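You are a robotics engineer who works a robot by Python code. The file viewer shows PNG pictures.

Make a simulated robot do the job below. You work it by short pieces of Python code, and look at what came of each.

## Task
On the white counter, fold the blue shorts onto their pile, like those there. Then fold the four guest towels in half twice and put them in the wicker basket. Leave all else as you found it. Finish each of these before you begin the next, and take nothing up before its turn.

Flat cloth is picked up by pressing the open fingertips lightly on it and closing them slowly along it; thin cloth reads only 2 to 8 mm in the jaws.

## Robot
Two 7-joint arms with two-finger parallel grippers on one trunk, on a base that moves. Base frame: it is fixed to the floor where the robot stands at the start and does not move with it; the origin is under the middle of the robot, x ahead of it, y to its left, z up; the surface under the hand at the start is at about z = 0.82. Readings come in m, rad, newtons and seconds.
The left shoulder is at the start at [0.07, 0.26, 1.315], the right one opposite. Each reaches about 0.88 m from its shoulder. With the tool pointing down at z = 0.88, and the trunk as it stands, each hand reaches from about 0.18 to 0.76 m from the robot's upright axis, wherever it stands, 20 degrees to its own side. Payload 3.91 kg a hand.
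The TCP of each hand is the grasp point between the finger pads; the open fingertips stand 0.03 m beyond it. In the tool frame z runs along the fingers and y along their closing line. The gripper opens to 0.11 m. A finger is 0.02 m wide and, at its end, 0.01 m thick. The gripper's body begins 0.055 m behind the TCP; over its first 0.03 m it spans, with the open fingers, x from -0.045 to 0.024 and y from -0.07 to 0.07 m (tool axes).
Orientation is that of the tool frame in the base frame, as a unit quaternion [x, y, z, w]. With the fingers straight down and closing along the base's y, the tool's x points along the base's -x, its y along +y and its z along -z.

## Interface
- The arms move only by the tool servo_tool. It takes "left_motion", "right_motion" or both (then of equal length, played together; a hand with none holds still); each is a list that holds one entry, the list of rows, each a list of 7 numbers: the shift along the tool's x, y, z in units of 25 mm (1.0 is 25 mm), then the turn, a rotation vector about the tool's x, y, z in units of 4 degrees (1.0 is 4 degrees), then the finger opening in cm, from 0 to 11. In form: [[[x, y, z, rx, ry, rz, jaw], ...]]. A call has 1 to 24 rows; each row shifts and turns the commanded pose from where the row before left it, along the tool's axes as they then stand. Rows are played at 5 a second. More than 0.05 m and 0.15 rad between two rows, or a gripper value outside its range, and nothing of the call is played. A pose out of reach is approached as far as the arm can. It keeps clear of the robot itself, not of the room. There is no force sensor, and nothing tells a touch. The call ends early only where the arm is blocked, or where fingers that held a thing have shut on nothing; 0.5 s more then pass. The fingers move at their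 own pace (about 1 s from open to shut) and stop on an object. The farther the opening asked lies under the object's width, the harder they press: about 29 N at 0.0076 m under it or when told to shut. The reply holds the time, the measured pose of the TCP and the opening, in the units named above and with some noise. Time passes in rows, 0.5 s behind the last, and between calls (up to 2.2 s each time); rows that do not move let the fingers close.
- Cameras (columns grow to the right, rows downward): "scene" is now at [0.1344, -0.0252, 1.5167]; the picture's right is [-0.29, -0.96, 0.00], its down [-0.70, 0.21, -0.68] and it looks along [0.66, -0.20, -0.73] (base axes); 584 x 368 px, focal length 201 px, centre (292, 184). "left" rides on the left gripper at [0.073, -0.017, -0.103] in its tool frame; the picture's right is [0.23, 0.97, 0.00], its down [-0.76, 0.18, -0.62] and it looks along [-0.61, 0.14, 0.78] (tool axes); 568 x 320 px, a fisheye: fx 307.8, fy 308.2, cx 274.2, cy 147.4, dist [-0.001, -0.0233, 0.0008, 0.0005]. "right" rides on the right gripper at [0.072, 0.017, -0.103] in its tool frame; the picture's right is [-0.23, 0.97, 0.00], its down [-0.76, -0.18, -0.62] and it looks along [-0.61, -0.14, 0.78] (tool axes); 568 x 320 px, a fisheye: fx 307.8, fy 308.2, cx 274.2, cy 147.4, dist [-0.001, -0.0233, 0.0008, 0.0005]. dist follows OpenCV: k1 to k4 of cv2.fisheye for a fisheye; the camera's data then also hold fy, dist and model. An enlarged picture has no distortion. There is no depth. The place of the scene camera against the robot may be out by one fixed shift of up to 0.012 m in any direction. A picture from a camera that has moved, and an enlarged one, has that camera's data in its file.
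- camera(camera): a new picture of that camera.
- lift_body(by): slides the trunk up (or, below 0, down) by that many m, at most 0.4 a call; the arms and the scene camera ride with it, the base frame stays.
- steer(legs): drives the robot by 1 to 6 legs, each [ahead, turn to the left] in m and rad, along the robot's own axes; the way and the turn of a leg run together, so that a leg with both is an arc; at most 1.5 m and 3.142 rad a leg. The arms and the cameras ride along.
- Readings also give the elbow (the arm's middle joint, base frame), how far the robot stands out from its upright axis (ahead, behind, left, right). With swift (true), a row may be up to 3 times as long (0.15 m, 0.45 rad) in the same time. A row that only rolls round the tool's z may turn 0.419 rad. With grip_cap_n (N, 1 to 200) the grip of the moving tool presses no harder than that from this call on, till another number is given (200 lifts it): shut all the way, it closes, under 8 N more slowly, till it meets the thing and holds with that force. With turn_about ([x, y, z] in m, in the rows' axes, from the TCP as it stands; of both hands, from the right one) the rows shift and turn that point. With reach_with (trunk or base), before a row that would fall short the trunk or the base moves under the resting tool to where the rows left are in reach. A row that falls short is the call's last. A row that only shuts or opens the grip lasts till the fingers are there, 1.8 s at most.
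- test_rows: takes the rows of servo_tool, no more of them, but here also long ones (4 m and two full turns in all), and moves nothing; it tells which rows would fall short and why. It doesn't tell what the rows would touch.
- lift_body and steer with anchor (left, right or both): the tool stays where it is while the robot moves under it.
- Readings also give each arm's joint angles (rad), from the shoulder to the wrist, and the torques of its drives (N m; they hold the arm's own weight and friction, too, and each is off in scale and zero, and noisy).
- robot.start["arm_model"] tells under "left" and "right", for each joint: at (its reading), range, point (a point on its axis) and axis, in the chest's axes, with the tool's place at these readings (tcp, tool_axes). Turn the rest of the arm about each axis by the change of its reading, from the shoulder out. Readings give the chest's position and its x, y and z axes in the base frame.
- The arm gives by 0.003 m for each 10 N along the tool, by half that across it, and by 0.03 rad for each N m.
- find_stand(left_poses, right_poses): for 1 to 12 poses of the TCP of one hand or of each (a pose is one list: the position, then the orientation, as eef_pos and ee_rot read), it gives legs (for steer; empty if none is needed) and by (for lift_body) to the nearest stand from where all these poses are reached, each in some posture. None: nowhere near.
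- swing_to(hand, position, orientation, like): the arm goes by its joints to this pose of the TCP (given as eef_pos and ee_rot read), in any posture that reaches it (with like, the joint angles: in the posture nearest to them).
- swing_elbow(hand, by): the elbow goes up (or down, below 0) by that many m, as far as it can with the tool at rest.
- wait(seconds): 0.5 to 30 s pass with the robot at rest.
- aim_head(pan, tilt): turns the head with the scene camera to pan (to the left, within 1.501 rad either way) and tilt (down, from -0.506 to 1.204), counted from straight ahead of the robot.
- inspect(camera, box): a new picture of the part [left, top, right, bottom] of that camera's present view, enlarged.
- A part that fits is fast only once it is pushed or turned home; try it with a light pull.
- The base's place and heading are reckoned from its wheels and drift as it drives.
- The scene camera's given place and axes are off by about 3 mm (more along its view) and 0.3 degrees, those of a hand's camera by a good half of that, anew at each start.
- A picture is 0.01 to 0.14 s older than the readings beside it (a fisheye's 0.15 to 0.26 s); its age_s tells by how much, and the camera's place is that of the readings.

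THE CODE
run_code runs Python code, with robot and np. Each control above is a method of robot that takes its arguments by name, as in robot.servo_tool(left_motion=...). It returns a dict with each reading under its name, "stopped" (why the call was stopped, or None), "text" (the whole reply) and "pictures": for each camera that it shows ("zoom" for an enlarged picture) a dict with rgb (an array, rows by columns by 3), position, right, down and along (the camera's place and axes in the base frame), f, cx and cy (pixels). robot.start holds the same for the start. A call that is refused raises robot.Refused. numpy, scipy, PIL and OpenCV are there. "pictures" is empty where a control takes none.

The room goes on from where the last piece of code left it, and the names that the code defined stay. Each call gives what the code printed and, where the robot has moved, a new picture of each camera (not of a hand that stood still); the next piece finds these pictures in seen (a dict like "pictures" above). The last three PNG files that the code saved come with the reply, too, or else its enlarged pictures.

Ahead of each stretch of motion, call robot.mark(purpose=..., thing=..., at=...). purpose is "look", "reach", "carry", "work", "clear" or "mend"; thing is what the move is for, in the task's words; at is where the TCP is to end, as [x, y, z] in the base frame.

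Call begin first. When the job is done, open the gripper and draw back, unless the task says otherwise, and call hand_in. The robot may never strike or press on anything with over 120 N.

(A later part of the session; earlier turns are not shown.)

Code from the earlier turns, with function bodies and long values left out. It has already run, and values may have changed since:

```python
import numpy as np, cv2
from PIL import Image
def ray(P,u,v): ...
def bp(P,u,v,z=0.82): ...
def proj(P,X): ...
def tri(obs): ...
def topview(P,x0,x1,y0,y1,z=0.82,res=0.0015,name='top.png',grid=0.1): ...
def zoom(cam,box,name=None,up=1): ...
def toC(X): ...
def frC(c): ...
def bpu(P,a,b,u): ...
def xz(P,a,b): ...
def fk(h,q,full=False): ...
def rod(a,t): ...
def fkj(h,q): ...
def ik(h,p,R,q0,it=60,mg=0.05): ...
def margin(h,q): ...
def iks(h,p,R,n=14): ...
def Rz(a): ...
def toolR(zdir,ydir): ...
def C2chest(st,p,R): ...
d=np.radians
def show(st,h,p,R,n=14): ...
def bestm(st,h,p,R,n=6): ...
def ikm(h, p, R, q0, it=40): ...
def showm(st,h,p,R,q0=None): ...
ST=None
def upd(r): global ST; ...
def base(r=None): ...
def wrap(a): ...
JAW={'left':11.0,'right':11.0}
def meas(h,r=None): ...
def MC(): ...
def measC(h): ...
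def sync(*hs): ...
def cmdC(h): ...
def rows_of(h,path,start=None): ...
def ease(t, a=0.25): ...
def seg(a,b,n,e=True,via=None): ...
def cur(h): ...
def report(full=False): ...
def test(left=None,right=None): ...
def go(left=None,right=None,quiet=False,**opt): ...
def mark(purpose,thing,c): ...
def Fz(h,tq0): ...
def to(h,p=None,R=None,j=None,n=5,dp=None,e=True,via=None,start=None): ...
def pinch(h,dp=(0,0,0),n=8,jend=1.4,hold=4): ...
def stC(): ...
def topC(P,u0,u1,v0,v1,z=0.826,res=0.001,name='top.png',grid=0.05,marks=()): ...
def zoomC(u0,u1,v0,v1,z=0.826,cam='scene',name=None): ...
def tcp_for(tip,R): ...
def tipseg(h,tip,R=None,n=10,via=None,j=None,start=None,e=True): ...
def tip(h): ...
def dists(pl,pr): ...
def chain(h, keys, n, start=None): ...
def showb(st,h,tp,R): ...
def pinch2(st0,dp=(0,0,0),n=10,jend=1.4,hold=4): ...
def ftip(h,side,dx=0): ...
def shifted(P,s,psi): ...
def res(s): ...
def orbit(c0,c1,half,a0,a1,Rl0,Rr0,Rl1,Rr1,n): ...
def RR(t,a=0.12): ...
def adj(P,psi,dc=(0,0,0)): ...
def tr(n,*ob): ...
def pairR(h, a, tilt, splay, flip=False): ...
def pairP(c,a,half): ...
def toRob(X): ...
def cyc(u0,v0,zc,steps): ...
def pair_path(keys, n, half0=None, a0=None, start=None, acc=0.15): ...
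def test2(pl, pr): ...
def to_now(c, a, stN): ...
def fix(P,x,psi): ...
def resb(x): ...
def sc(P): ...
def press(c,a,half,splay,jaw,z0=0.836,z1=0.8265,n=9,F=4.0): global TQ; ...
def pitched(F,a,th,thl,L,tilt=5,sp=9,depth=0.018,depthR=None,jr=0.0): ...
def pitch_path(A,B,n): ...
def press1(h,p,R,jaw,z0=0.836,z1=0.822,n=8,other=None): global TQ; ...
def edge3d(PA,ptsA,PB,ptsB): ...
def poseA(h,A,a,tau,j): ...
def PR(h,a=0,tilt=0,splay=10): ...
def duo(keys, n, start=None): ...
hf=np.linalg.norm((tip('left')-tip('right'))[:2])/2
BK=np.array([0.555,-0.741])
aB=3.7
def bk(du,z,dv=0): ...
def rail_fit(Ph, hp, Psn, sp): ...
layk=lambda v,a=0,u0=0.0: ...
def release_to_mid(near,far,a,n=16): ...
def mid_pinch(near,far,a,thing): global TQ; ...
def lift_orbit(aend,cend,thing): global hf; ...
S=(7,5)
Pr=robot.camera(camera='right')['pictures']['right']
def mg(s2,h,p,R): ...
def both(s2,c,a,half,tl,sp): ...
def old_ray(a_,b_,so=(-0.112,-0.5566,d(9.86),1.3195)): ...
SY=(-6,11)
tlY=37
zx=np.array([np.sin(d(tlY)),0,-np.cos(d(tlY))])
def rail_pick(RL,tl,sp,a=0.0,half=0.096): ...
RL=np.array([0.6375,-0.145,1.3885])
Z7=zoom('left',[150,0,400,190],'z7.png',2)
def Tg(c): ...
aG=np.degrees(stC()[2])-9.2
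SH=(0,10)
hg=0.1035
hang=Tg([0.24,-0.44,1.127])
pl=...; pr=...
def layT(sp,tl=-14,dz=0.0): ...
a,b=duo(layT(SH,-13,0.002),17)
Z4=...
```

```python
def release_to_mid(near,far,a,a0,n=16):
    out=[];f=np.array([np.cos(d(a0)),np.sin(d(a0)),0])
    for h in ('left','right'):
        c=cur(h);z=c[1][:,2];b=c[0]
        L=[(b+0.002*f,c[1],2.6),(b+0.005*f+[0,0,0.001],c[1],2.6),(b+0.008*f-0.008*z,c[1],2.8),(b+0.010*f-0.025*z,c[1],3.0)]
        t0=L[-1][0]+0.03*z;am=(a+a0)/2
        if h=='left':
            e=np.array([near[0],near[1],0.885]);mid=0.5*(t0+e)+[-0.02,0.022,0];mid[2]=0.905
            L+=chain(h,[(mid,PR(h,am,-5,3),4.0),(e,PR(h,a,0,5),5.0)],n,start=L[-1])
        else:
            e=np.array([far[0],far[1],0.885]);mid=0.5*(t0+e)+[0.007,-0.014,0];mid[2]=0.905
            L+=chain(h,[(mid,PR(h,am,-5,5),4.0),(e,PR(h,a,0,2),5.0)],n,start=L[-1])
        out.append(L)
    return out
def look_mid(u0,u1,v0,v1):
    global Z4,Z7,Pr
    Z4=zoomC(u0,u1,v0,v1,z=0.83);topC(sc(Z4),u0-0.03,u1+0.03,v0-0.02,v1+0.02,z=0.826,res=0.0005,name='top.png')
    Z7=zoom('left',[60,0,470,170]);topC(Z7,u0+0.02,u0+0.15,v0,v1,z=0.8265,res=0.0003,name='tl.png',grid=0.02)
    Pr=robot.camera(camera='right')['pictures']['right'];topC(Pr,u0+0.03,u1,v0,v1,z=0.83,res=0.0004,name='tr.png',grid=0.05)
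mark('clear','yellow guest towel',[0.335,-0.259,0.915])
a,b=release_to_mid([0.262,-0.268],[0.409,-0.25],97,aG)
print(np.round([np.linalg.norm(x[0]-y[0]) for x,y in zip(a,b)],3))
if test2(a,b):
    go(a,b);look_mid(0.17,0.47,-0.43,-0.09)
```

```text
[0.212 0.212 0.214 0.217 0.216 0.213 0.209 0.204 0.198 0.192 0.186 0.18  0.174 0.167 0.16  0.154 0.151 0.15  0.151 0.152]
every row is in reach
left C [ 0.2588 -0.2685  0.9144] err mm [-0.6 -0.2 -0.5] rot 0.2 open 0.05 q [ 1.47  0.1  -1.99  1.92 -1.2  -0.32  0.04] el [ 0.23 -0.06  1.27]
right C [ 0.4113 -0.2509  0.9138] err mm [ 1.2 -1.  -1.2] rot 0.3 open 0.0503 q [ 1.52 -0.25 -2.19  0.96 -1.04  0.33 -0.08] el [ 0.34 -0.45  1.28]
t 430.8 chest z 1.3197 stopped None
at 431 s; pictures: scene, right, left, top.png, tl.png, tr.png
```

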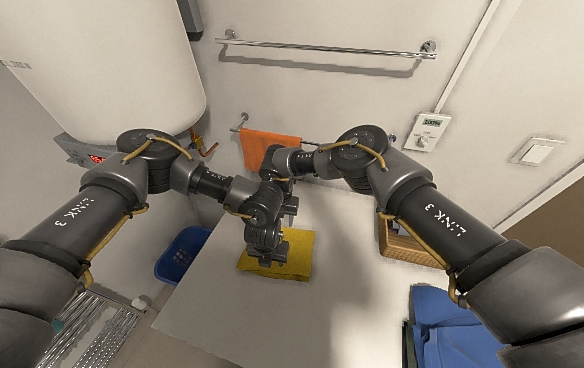

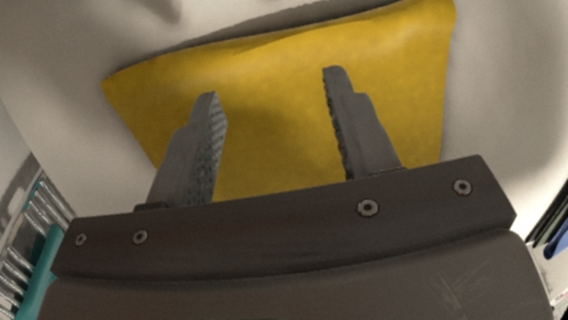

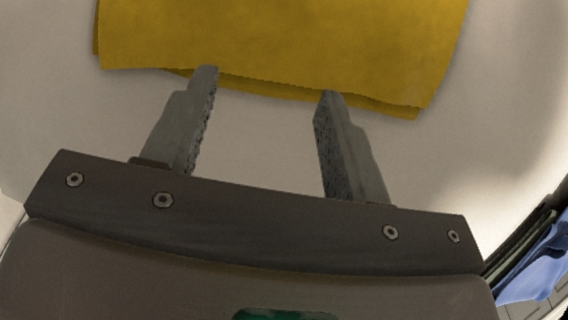

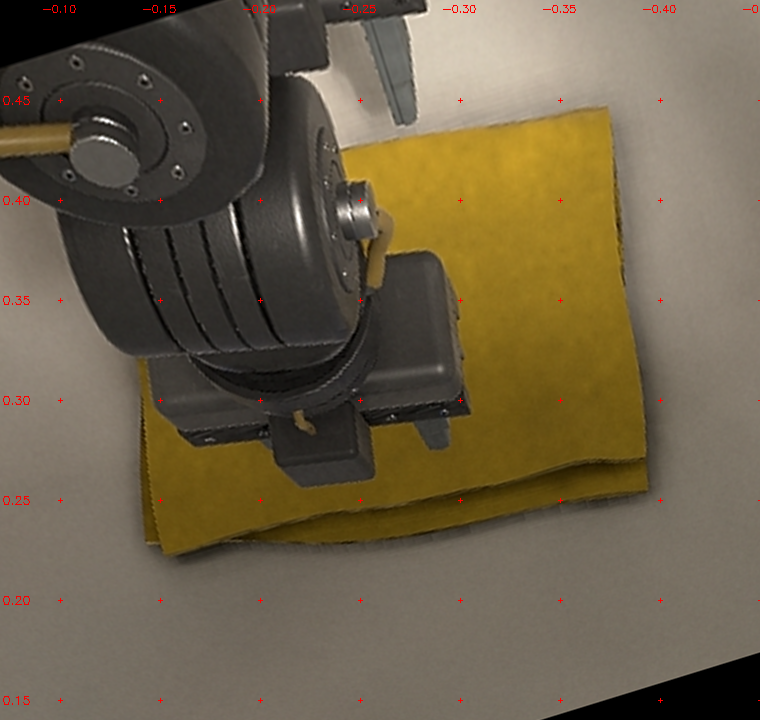

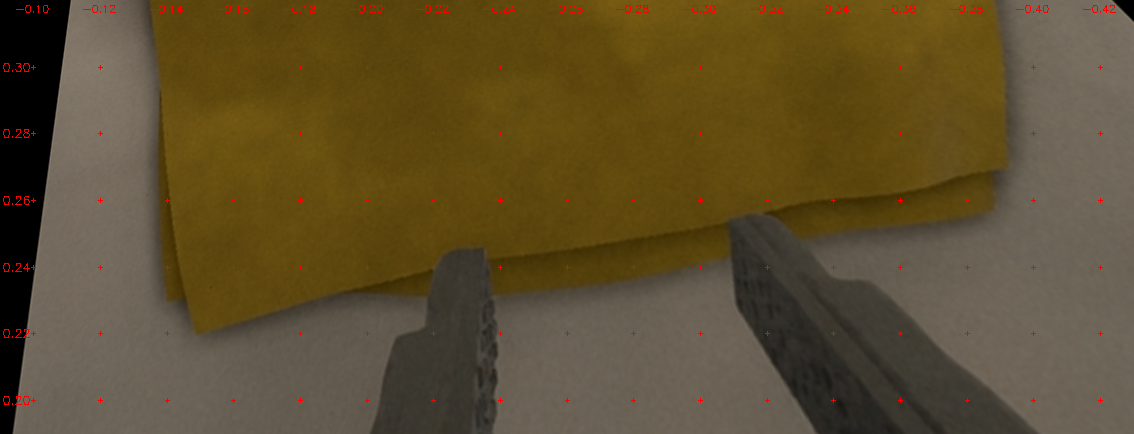

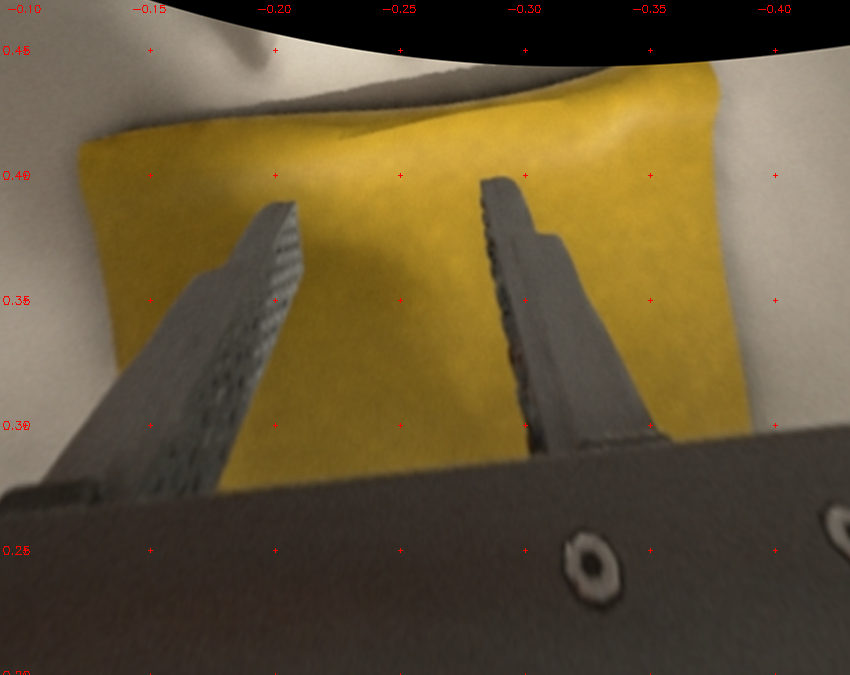

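```python
mid_pinch([0.2635,-0.2655],[0.4055,-0.2495],96.5,'yellow guest towel')
Z7=zoom('left',[170,20,370,190],'z7.png',2)
Z8=zoom('right',[170,0,370,170],'z8.png',2)
Z4=zoomC(0.18,0.36,-0.40,-0.14,z=0.83,name='z4.png')
```

```text
every row is in reach
F [5.6 4.7] give [2.3 2.8]
left C [ 0.2593 -0.2664  0.8577] err mm [-1.6 -0.6  1.8] rot 0.3 open 0.0108 q [ 1.35  0.1  -2.04  1.79 -1.12 -0.4  -0.1 ] el [ 0.22 -0.06  1.22]
right C [ 0.4069 -0.2513  0.8575] err mm [ 0.3 -1.9  1.5] rot 0.4 open 0.008 q [ 1.37 -0.3  -2.19  0.76 -1.04  0.28 -0.19] el [ 0.32 -0.44  1.23]
t 443.0 chest z 1.3196 stopped None
at 443 s; pictures: scene, right, left, z7.png, z8.png, z4.png
```

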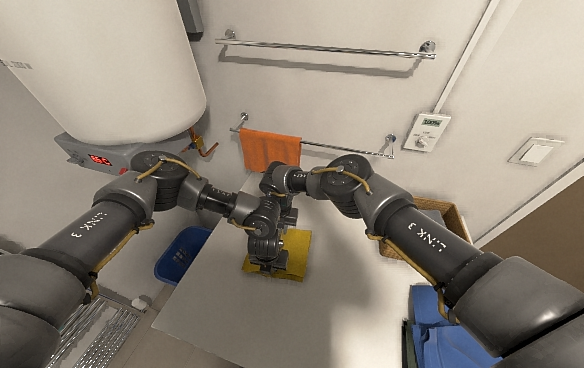

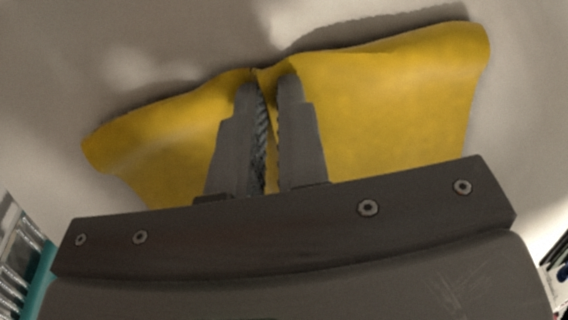

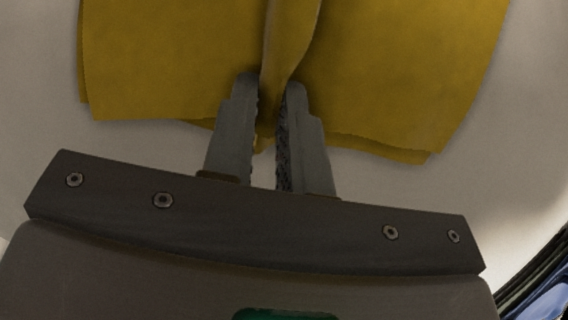

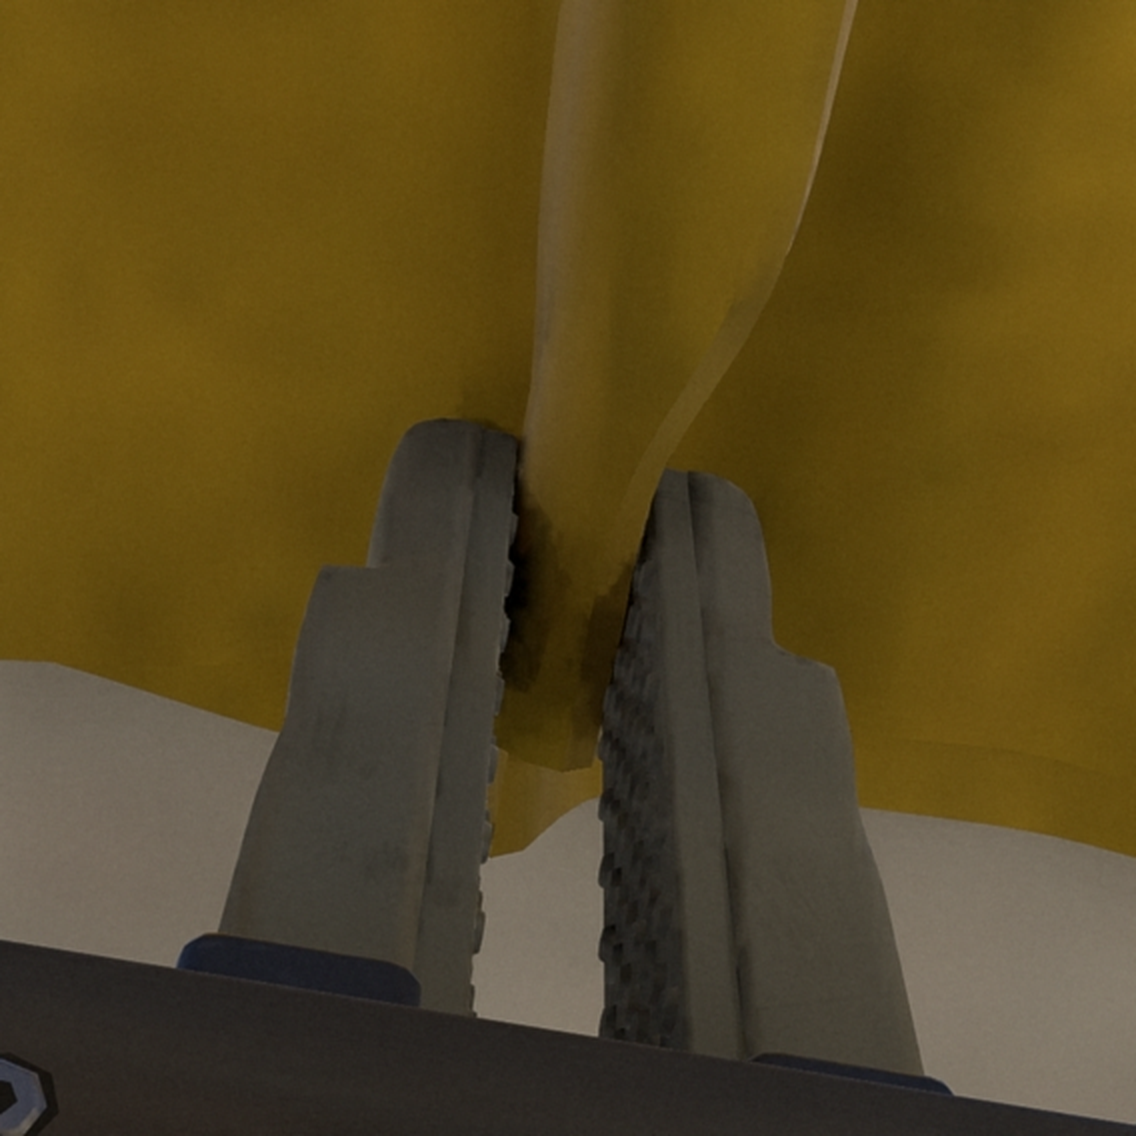

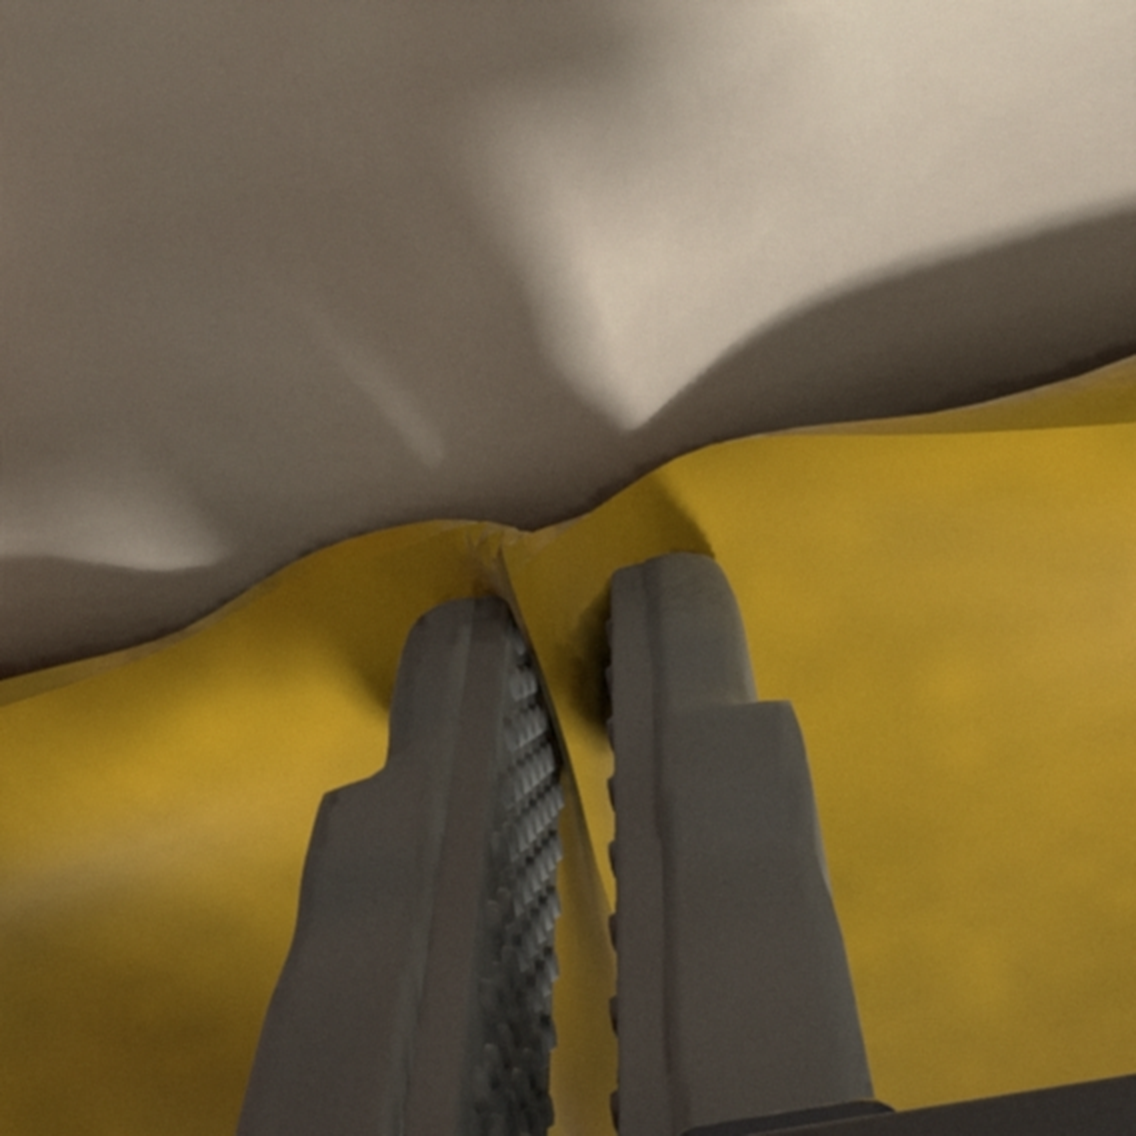

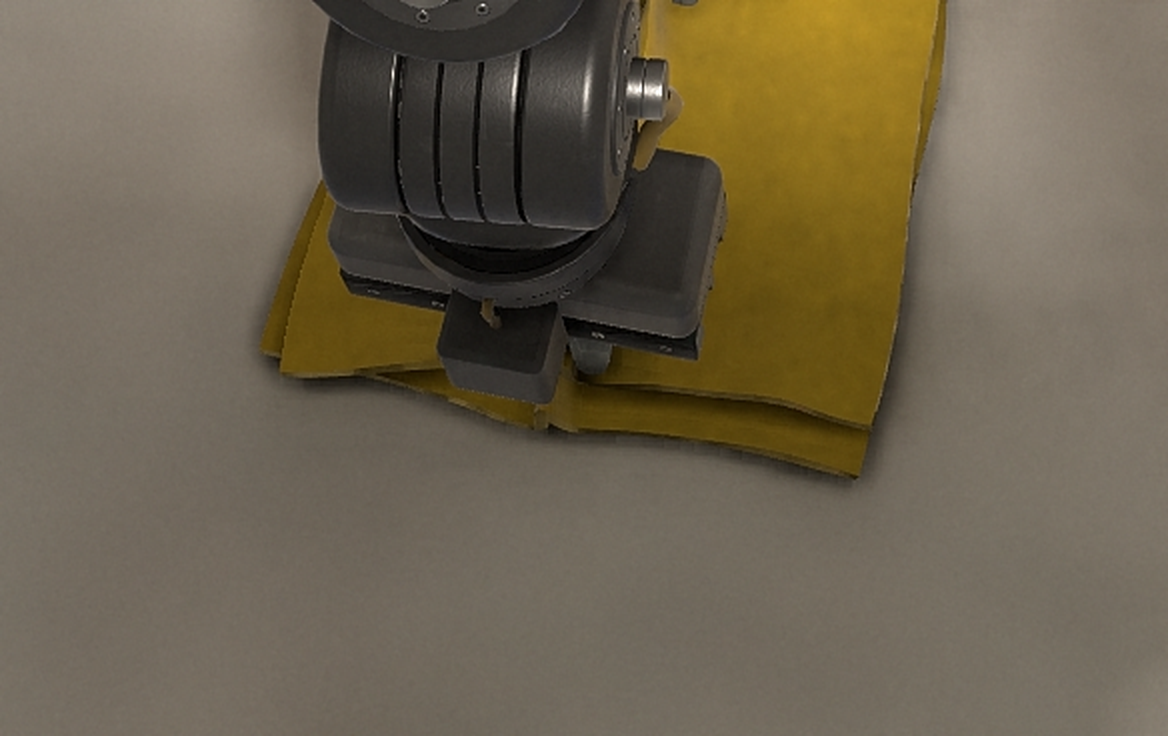

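```python
s=stC();stB=(s[0],s[1],d(-22),s[3])
cN,aN=to_now([0.395,-0.655,1.05],aB,stB);print(cN,aN)
if lift_orbit(float(aN),cN,'yellow guest towel'):
    Z4=zoomC(cN[0]-0.12,cN[0]+0.12,cN[1]-0.13,cN[1]+0.13,z=0.98,name='z4.png')
    Z8=zoom('right',[150,0,390,170],'z8.png',2)
    Zb0=zoomC(0.42,0.70,-0.90,-0.58,z=0.86,name='zb0.png')
```

```text
[ 0.4114 -0.2843  1.05  ] 43.28154773554087
0.07144928271158502 96.42874774882984
every row is in reach
left C [ 0.3556 -0.2338  1.0782] err mm [ 0.3  0.1 -0.9] rot 0.2 open 0.0103 q [ 1.87  0.14 -1.94  1.88 -1.18 -0.05 -0.98] el [ 0.22 -0.04  1.42]
right C [ 0.4583 -0.3431  1.0781] err mm [ 0.7 -0.6 -1.1] rot 0.3 open 0.0063 q [ 1.7   0.27 -1.73  1.58 -1.25  0.02  0.87] el [ 0.41 -0.63  1.36]
t 448.2 chest z 1.32 stopped None
at 449 s; pictures: scene, right, left, z4.png, z8.png, zb0.png
```

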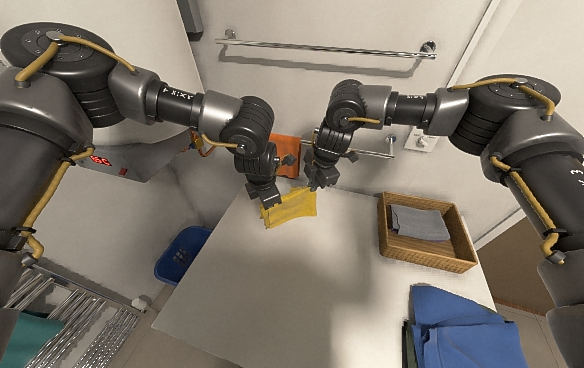

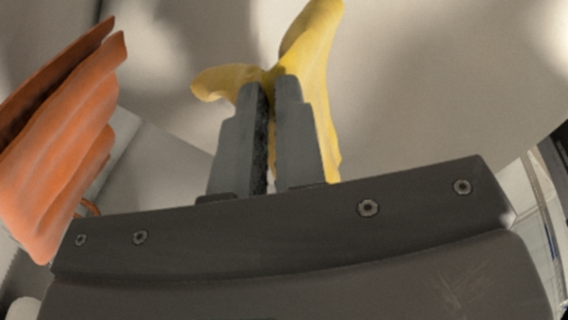

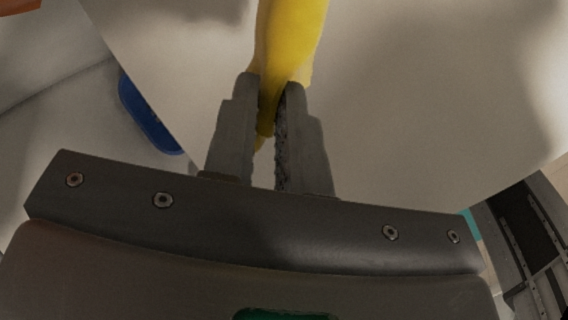

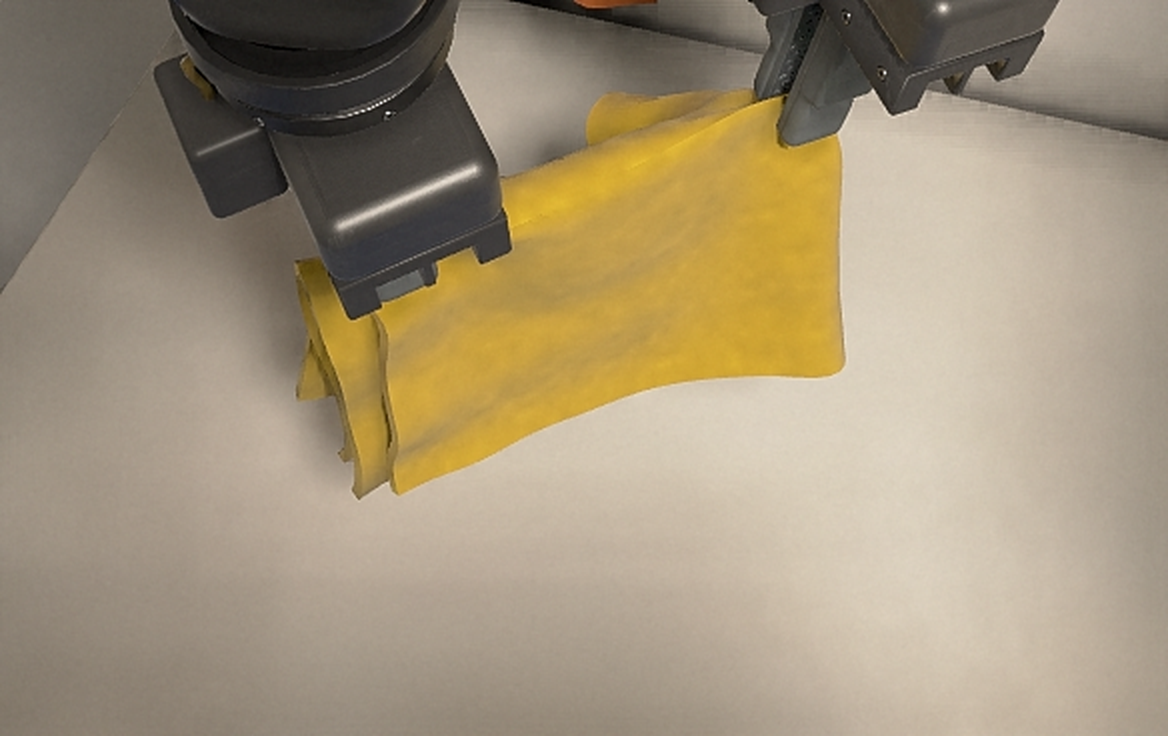

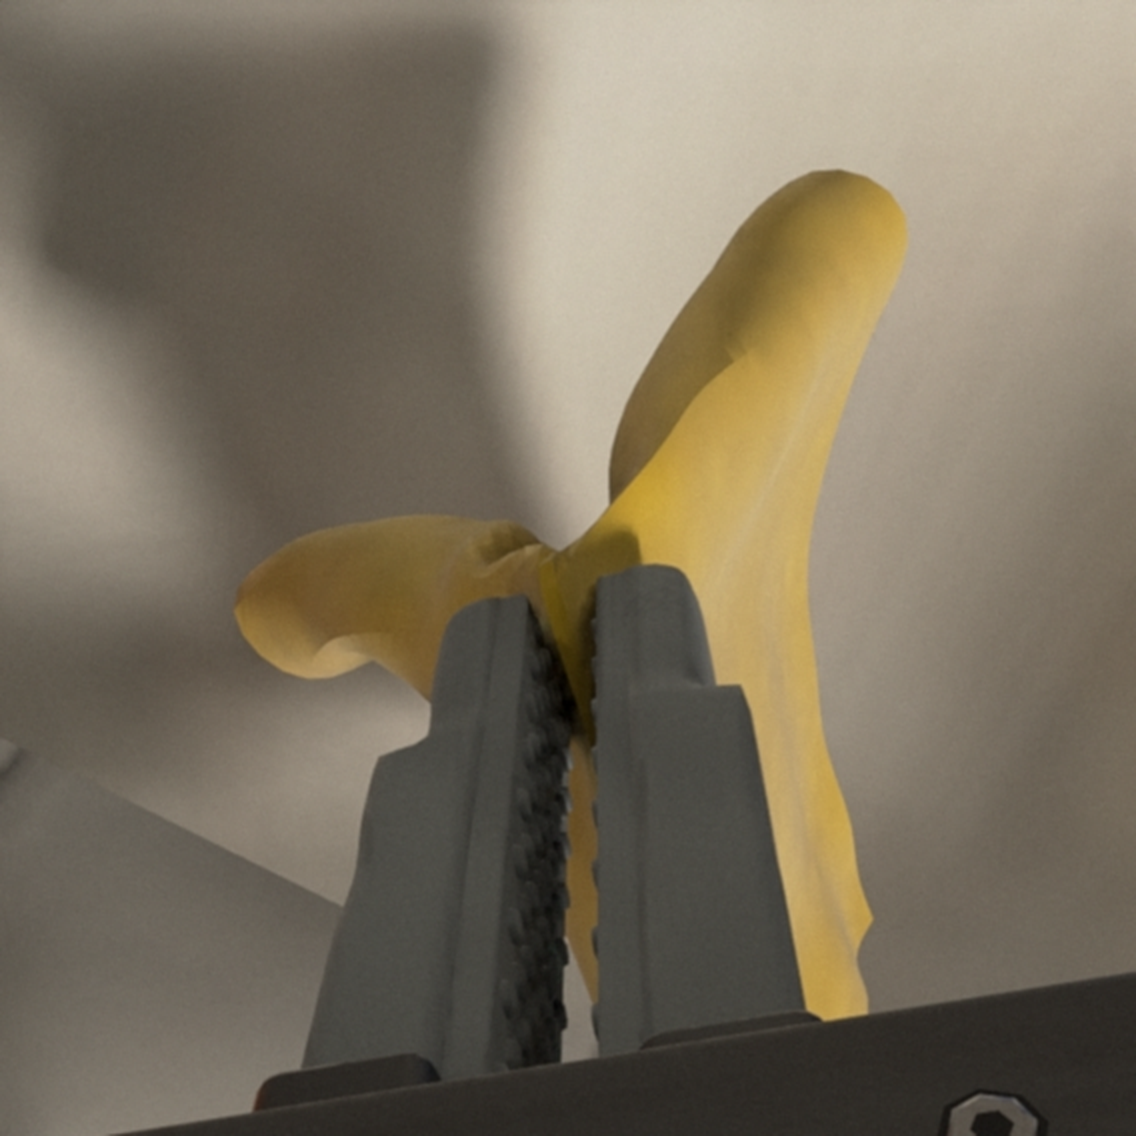

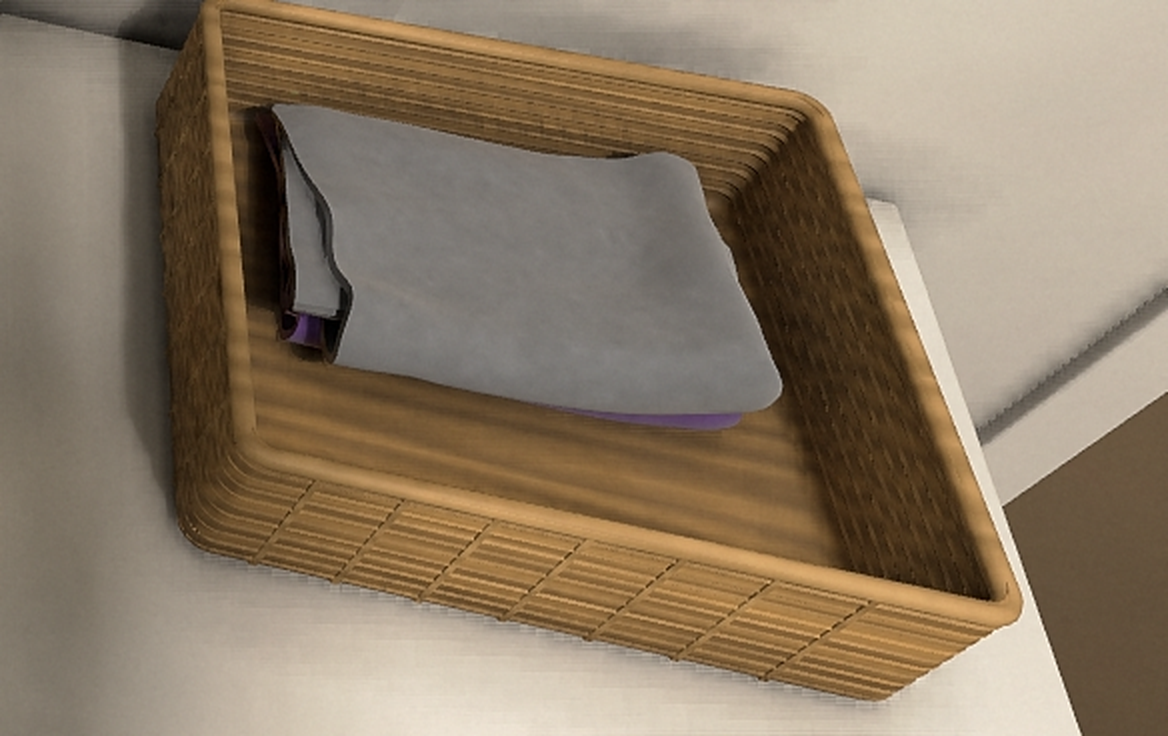

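```python
Zb0s=sc(Zb0)
for n,(a_,b_) in [('FLin',(258,440)),('FRin',(1003,600)),('BRin',(806,108)),('BLin',(222,12))]: print(n,toC(bp(Zb0s,a_/2,b_/2,0.895)))
mark('carry','yellow guest towel',[0.395,-0.655,1.08])
r=upd(robot.steer(legs=[[0,float(d(-22)-stC()[2])]]));sync();print(stC(),np.degrees(stC()[2]));report()
Zb=zoomC(0.38,0.72,-0.92,-0.54,z=0.86,name='zb.png');topC(sc(Zb),0.36,0.74,-0.92,-0.54,z=0.895,res=0.0005,name='top.png',grid=0.05);
Pr=robot.camera(camera='right')['pictures']['right'];topC(Pr,0.36,0.74,-0.92,-0.54,z=0.895,res=0.0005,name='tr.png',grid=0.05);
```

```text
FLin [ 0.4332 -0.6255  0.895 ]
FRin [ 0.4474 -0.8878  0.895 ]
BRin [ 0.6827 -0.8719  0.895 ]
BLin [ 0.6644 -0.6142  0.895 ]
(np.float64(-0.11006943122122907), np.float64(-0.4455211109595539), np.float64(-0.37449901300054655), np.float64(1.32)) -21.457212876746265
left C [ 0.3854 -0.5748  1.0777] err mm [0. 0. 0.] rot 0.0 open 0.0101 q [ 1.87  0.14 -1.95  1.88 -1.18 -0.05 -0.99] el [ 0.4  -0.34  1.42]
right C [ 0.3965 -0.7241  1.0781] err mm [0. 0. 0.] rot 0.0 open 0.0061 q [ 1.7   0.27 -1.73  1.59 -1.24  0.02  0.88] el [ 0.18 -0.92  1.36]
t 451.1 chest z 1.32 stopped None
at 452 s; pictures: scene, right, left, zb.png, top.png, tr.png
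```

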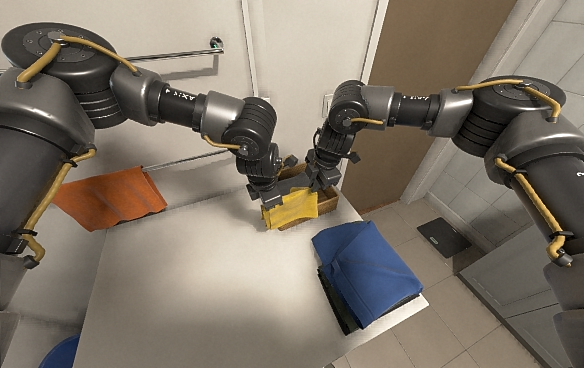

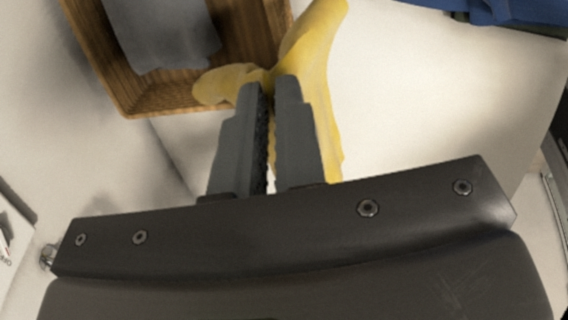

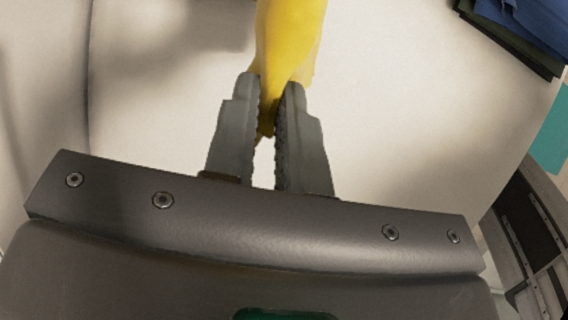

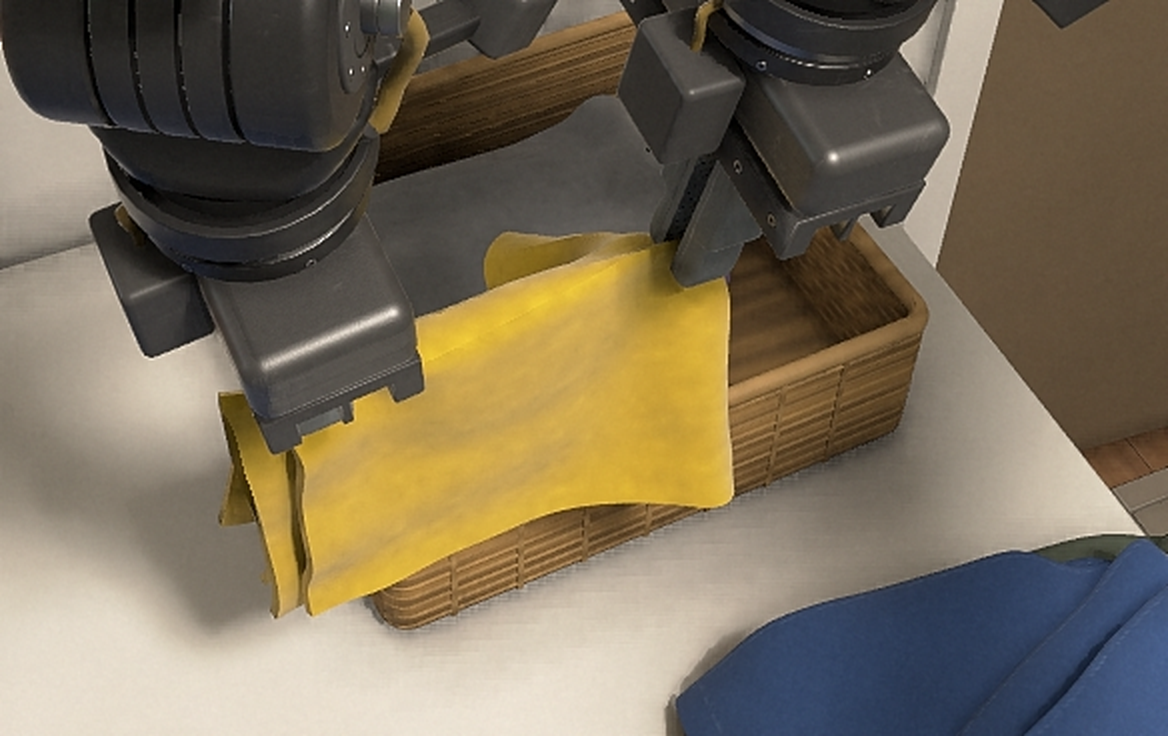

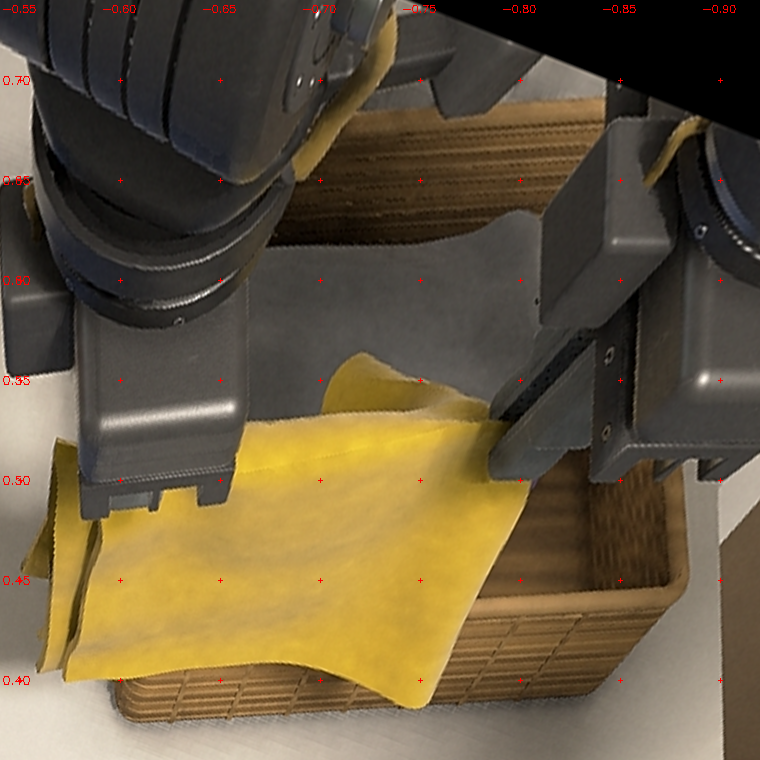

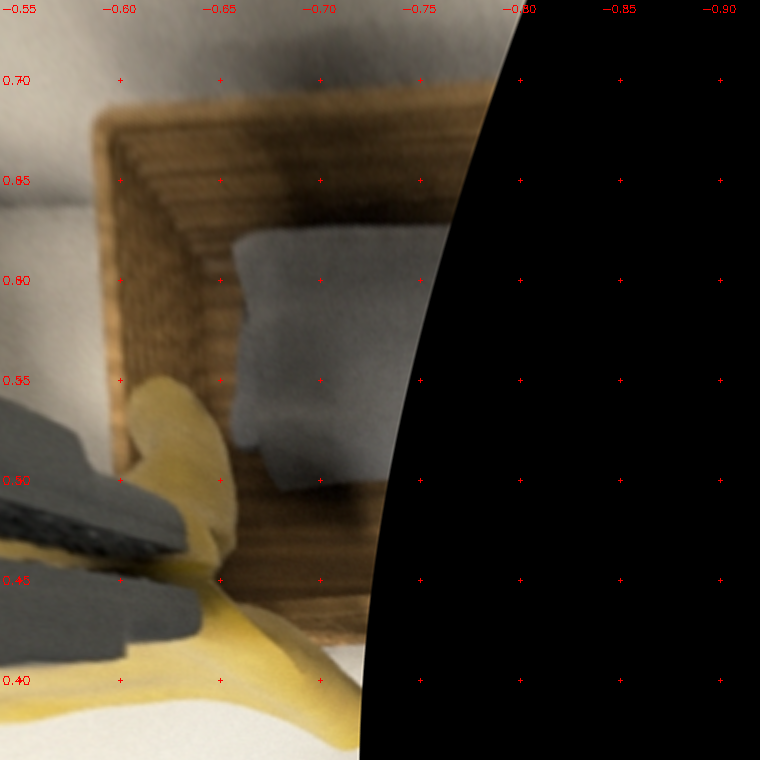

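```python
import inspect as _i
print(stC()); report()
```

```text
(np.float64(-0.11006943122122907), np.float64(-0.4455211109595539), np.float64(-0.37449901300054655), np.float64(1.32))
left C [ 0.3854 -0.5748  1.0777] err mm [0. 0. 0.] rot 0.0 open 0.0101 q [ 1.87  0.14 -1.95  1.88 -1.18 -0.05 -0.99] el [ 0.4  -0.34  1.42]
right C [ 0.3965 -0.7241  1.0781] err mm [0. 0. 0.] rot 0.0 open 0.0061 q [ 1.7   0.27 -1.73  1.59 -1.24  0.02  0.88] el [ 0.18 -0.92  1.36]
t 451.1 chest z 1.32 stopped None
at 452 s; pictures: none, as the robot has not moved
```

```python
for c in ['scene','left','right']:
    P=robot.camera(camera=c)['pictures'][c]
    im=Image.fromarray(P['rgb']);im.resize((im.width*2,im.height*2),Image.LANCZOS).save(c+'_n.png');globals()['P_'+c]=P
```

```text
at 452 s; pictures: scene_n.png, left_n.png, right_n.png
```

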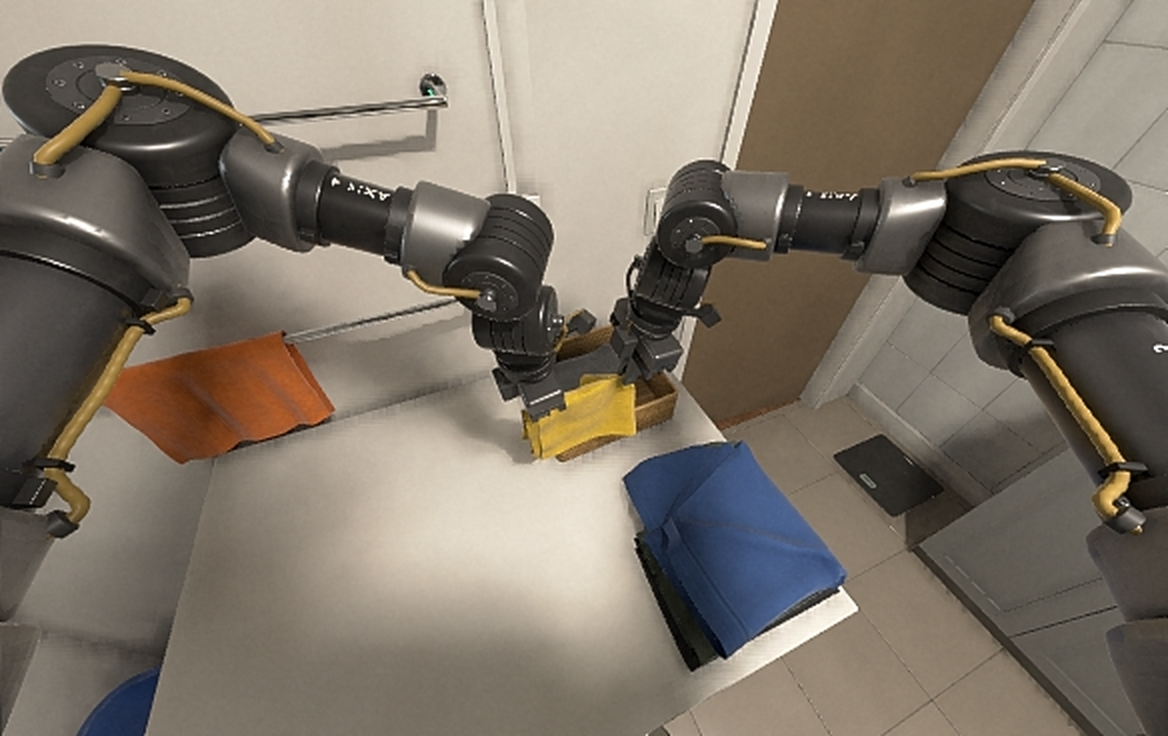

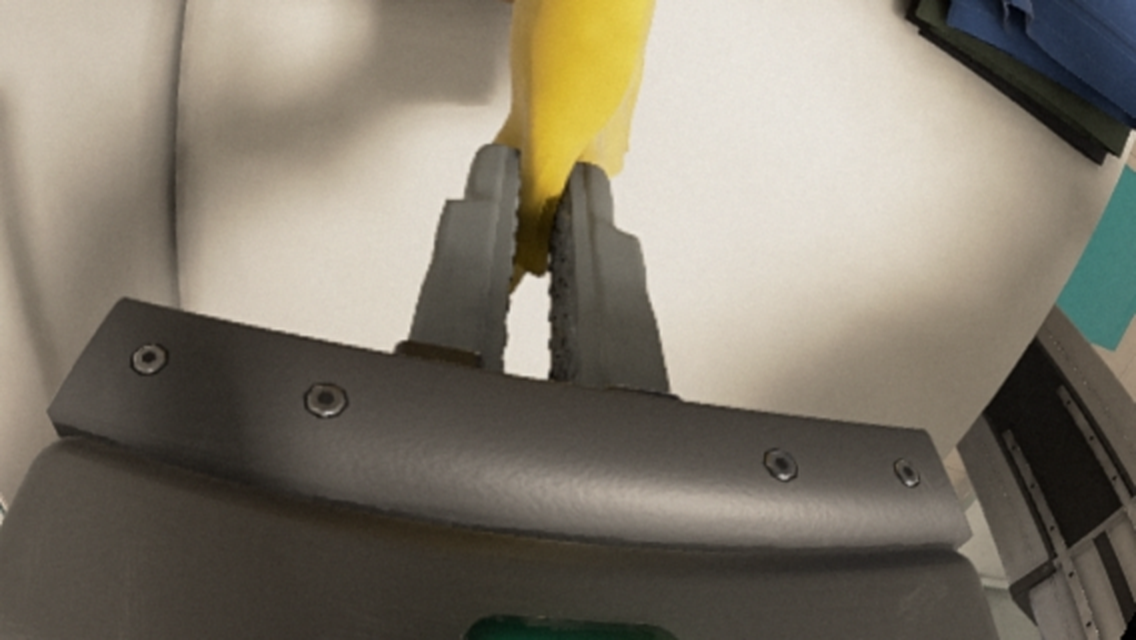

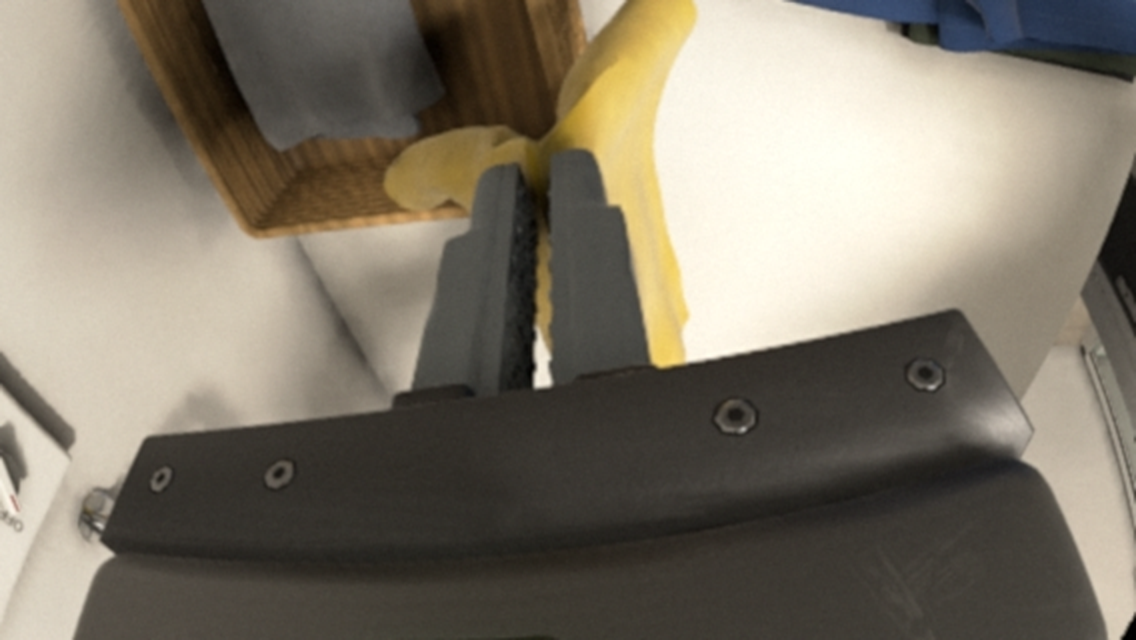

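```python
print(S,hf,BK,aB)
Zr=zoom('right',[60,0,360,170],'zr.png',2)
topC(P_right,0.40,0.72,-0.92,-0.58,z=0.875,res=0.0005,name='top.png')
s=stC()
K1=[(bk(-0.07,1.035,0.03),aB,hf,20,S,0,.10),(bk(0.02,1.0,0.0),aB,hf,28,S,0,.10)]
pl,pr=duo(K1,12);print(test2(pl,pr))
for k in K1+[(bk(0.015,0.985),aB,hf,26,S),(bk(-0.02,0.972),aB,hf,20,S),(bk(-0.05,0.935),aB,hf,14,S),(bk(-0.078,0.885),aB,hf,8,S),(bk(-0.085,0.848),aB,hf,5,S)]:
    print(np.round(k[0],3),k[3],round(both(s,k[0],k[1],k[2],k[3],k[4]),2))
```

```text
(7, 5) 0.07144928271158502 [ 0.555 -0.741] 3.7
every row is in reach
True
[ 0.483 -0.716  1.035] 20 0.37
[ 0.575 -0.74   1.   ] 28 0.31
[ 0.57  -0.74   0.985] 26 0.31
[ 0.535 -0.742  0.972] 20 0.31
[ 0.505 -0.744  0.935] 14 0.3
[ 0.477 -0.746  0.885] 8 0.28
[ 0.47  -0.746  0.848] 5 0.24
at 452 s; pictures: scene, zr.png, top.png
```

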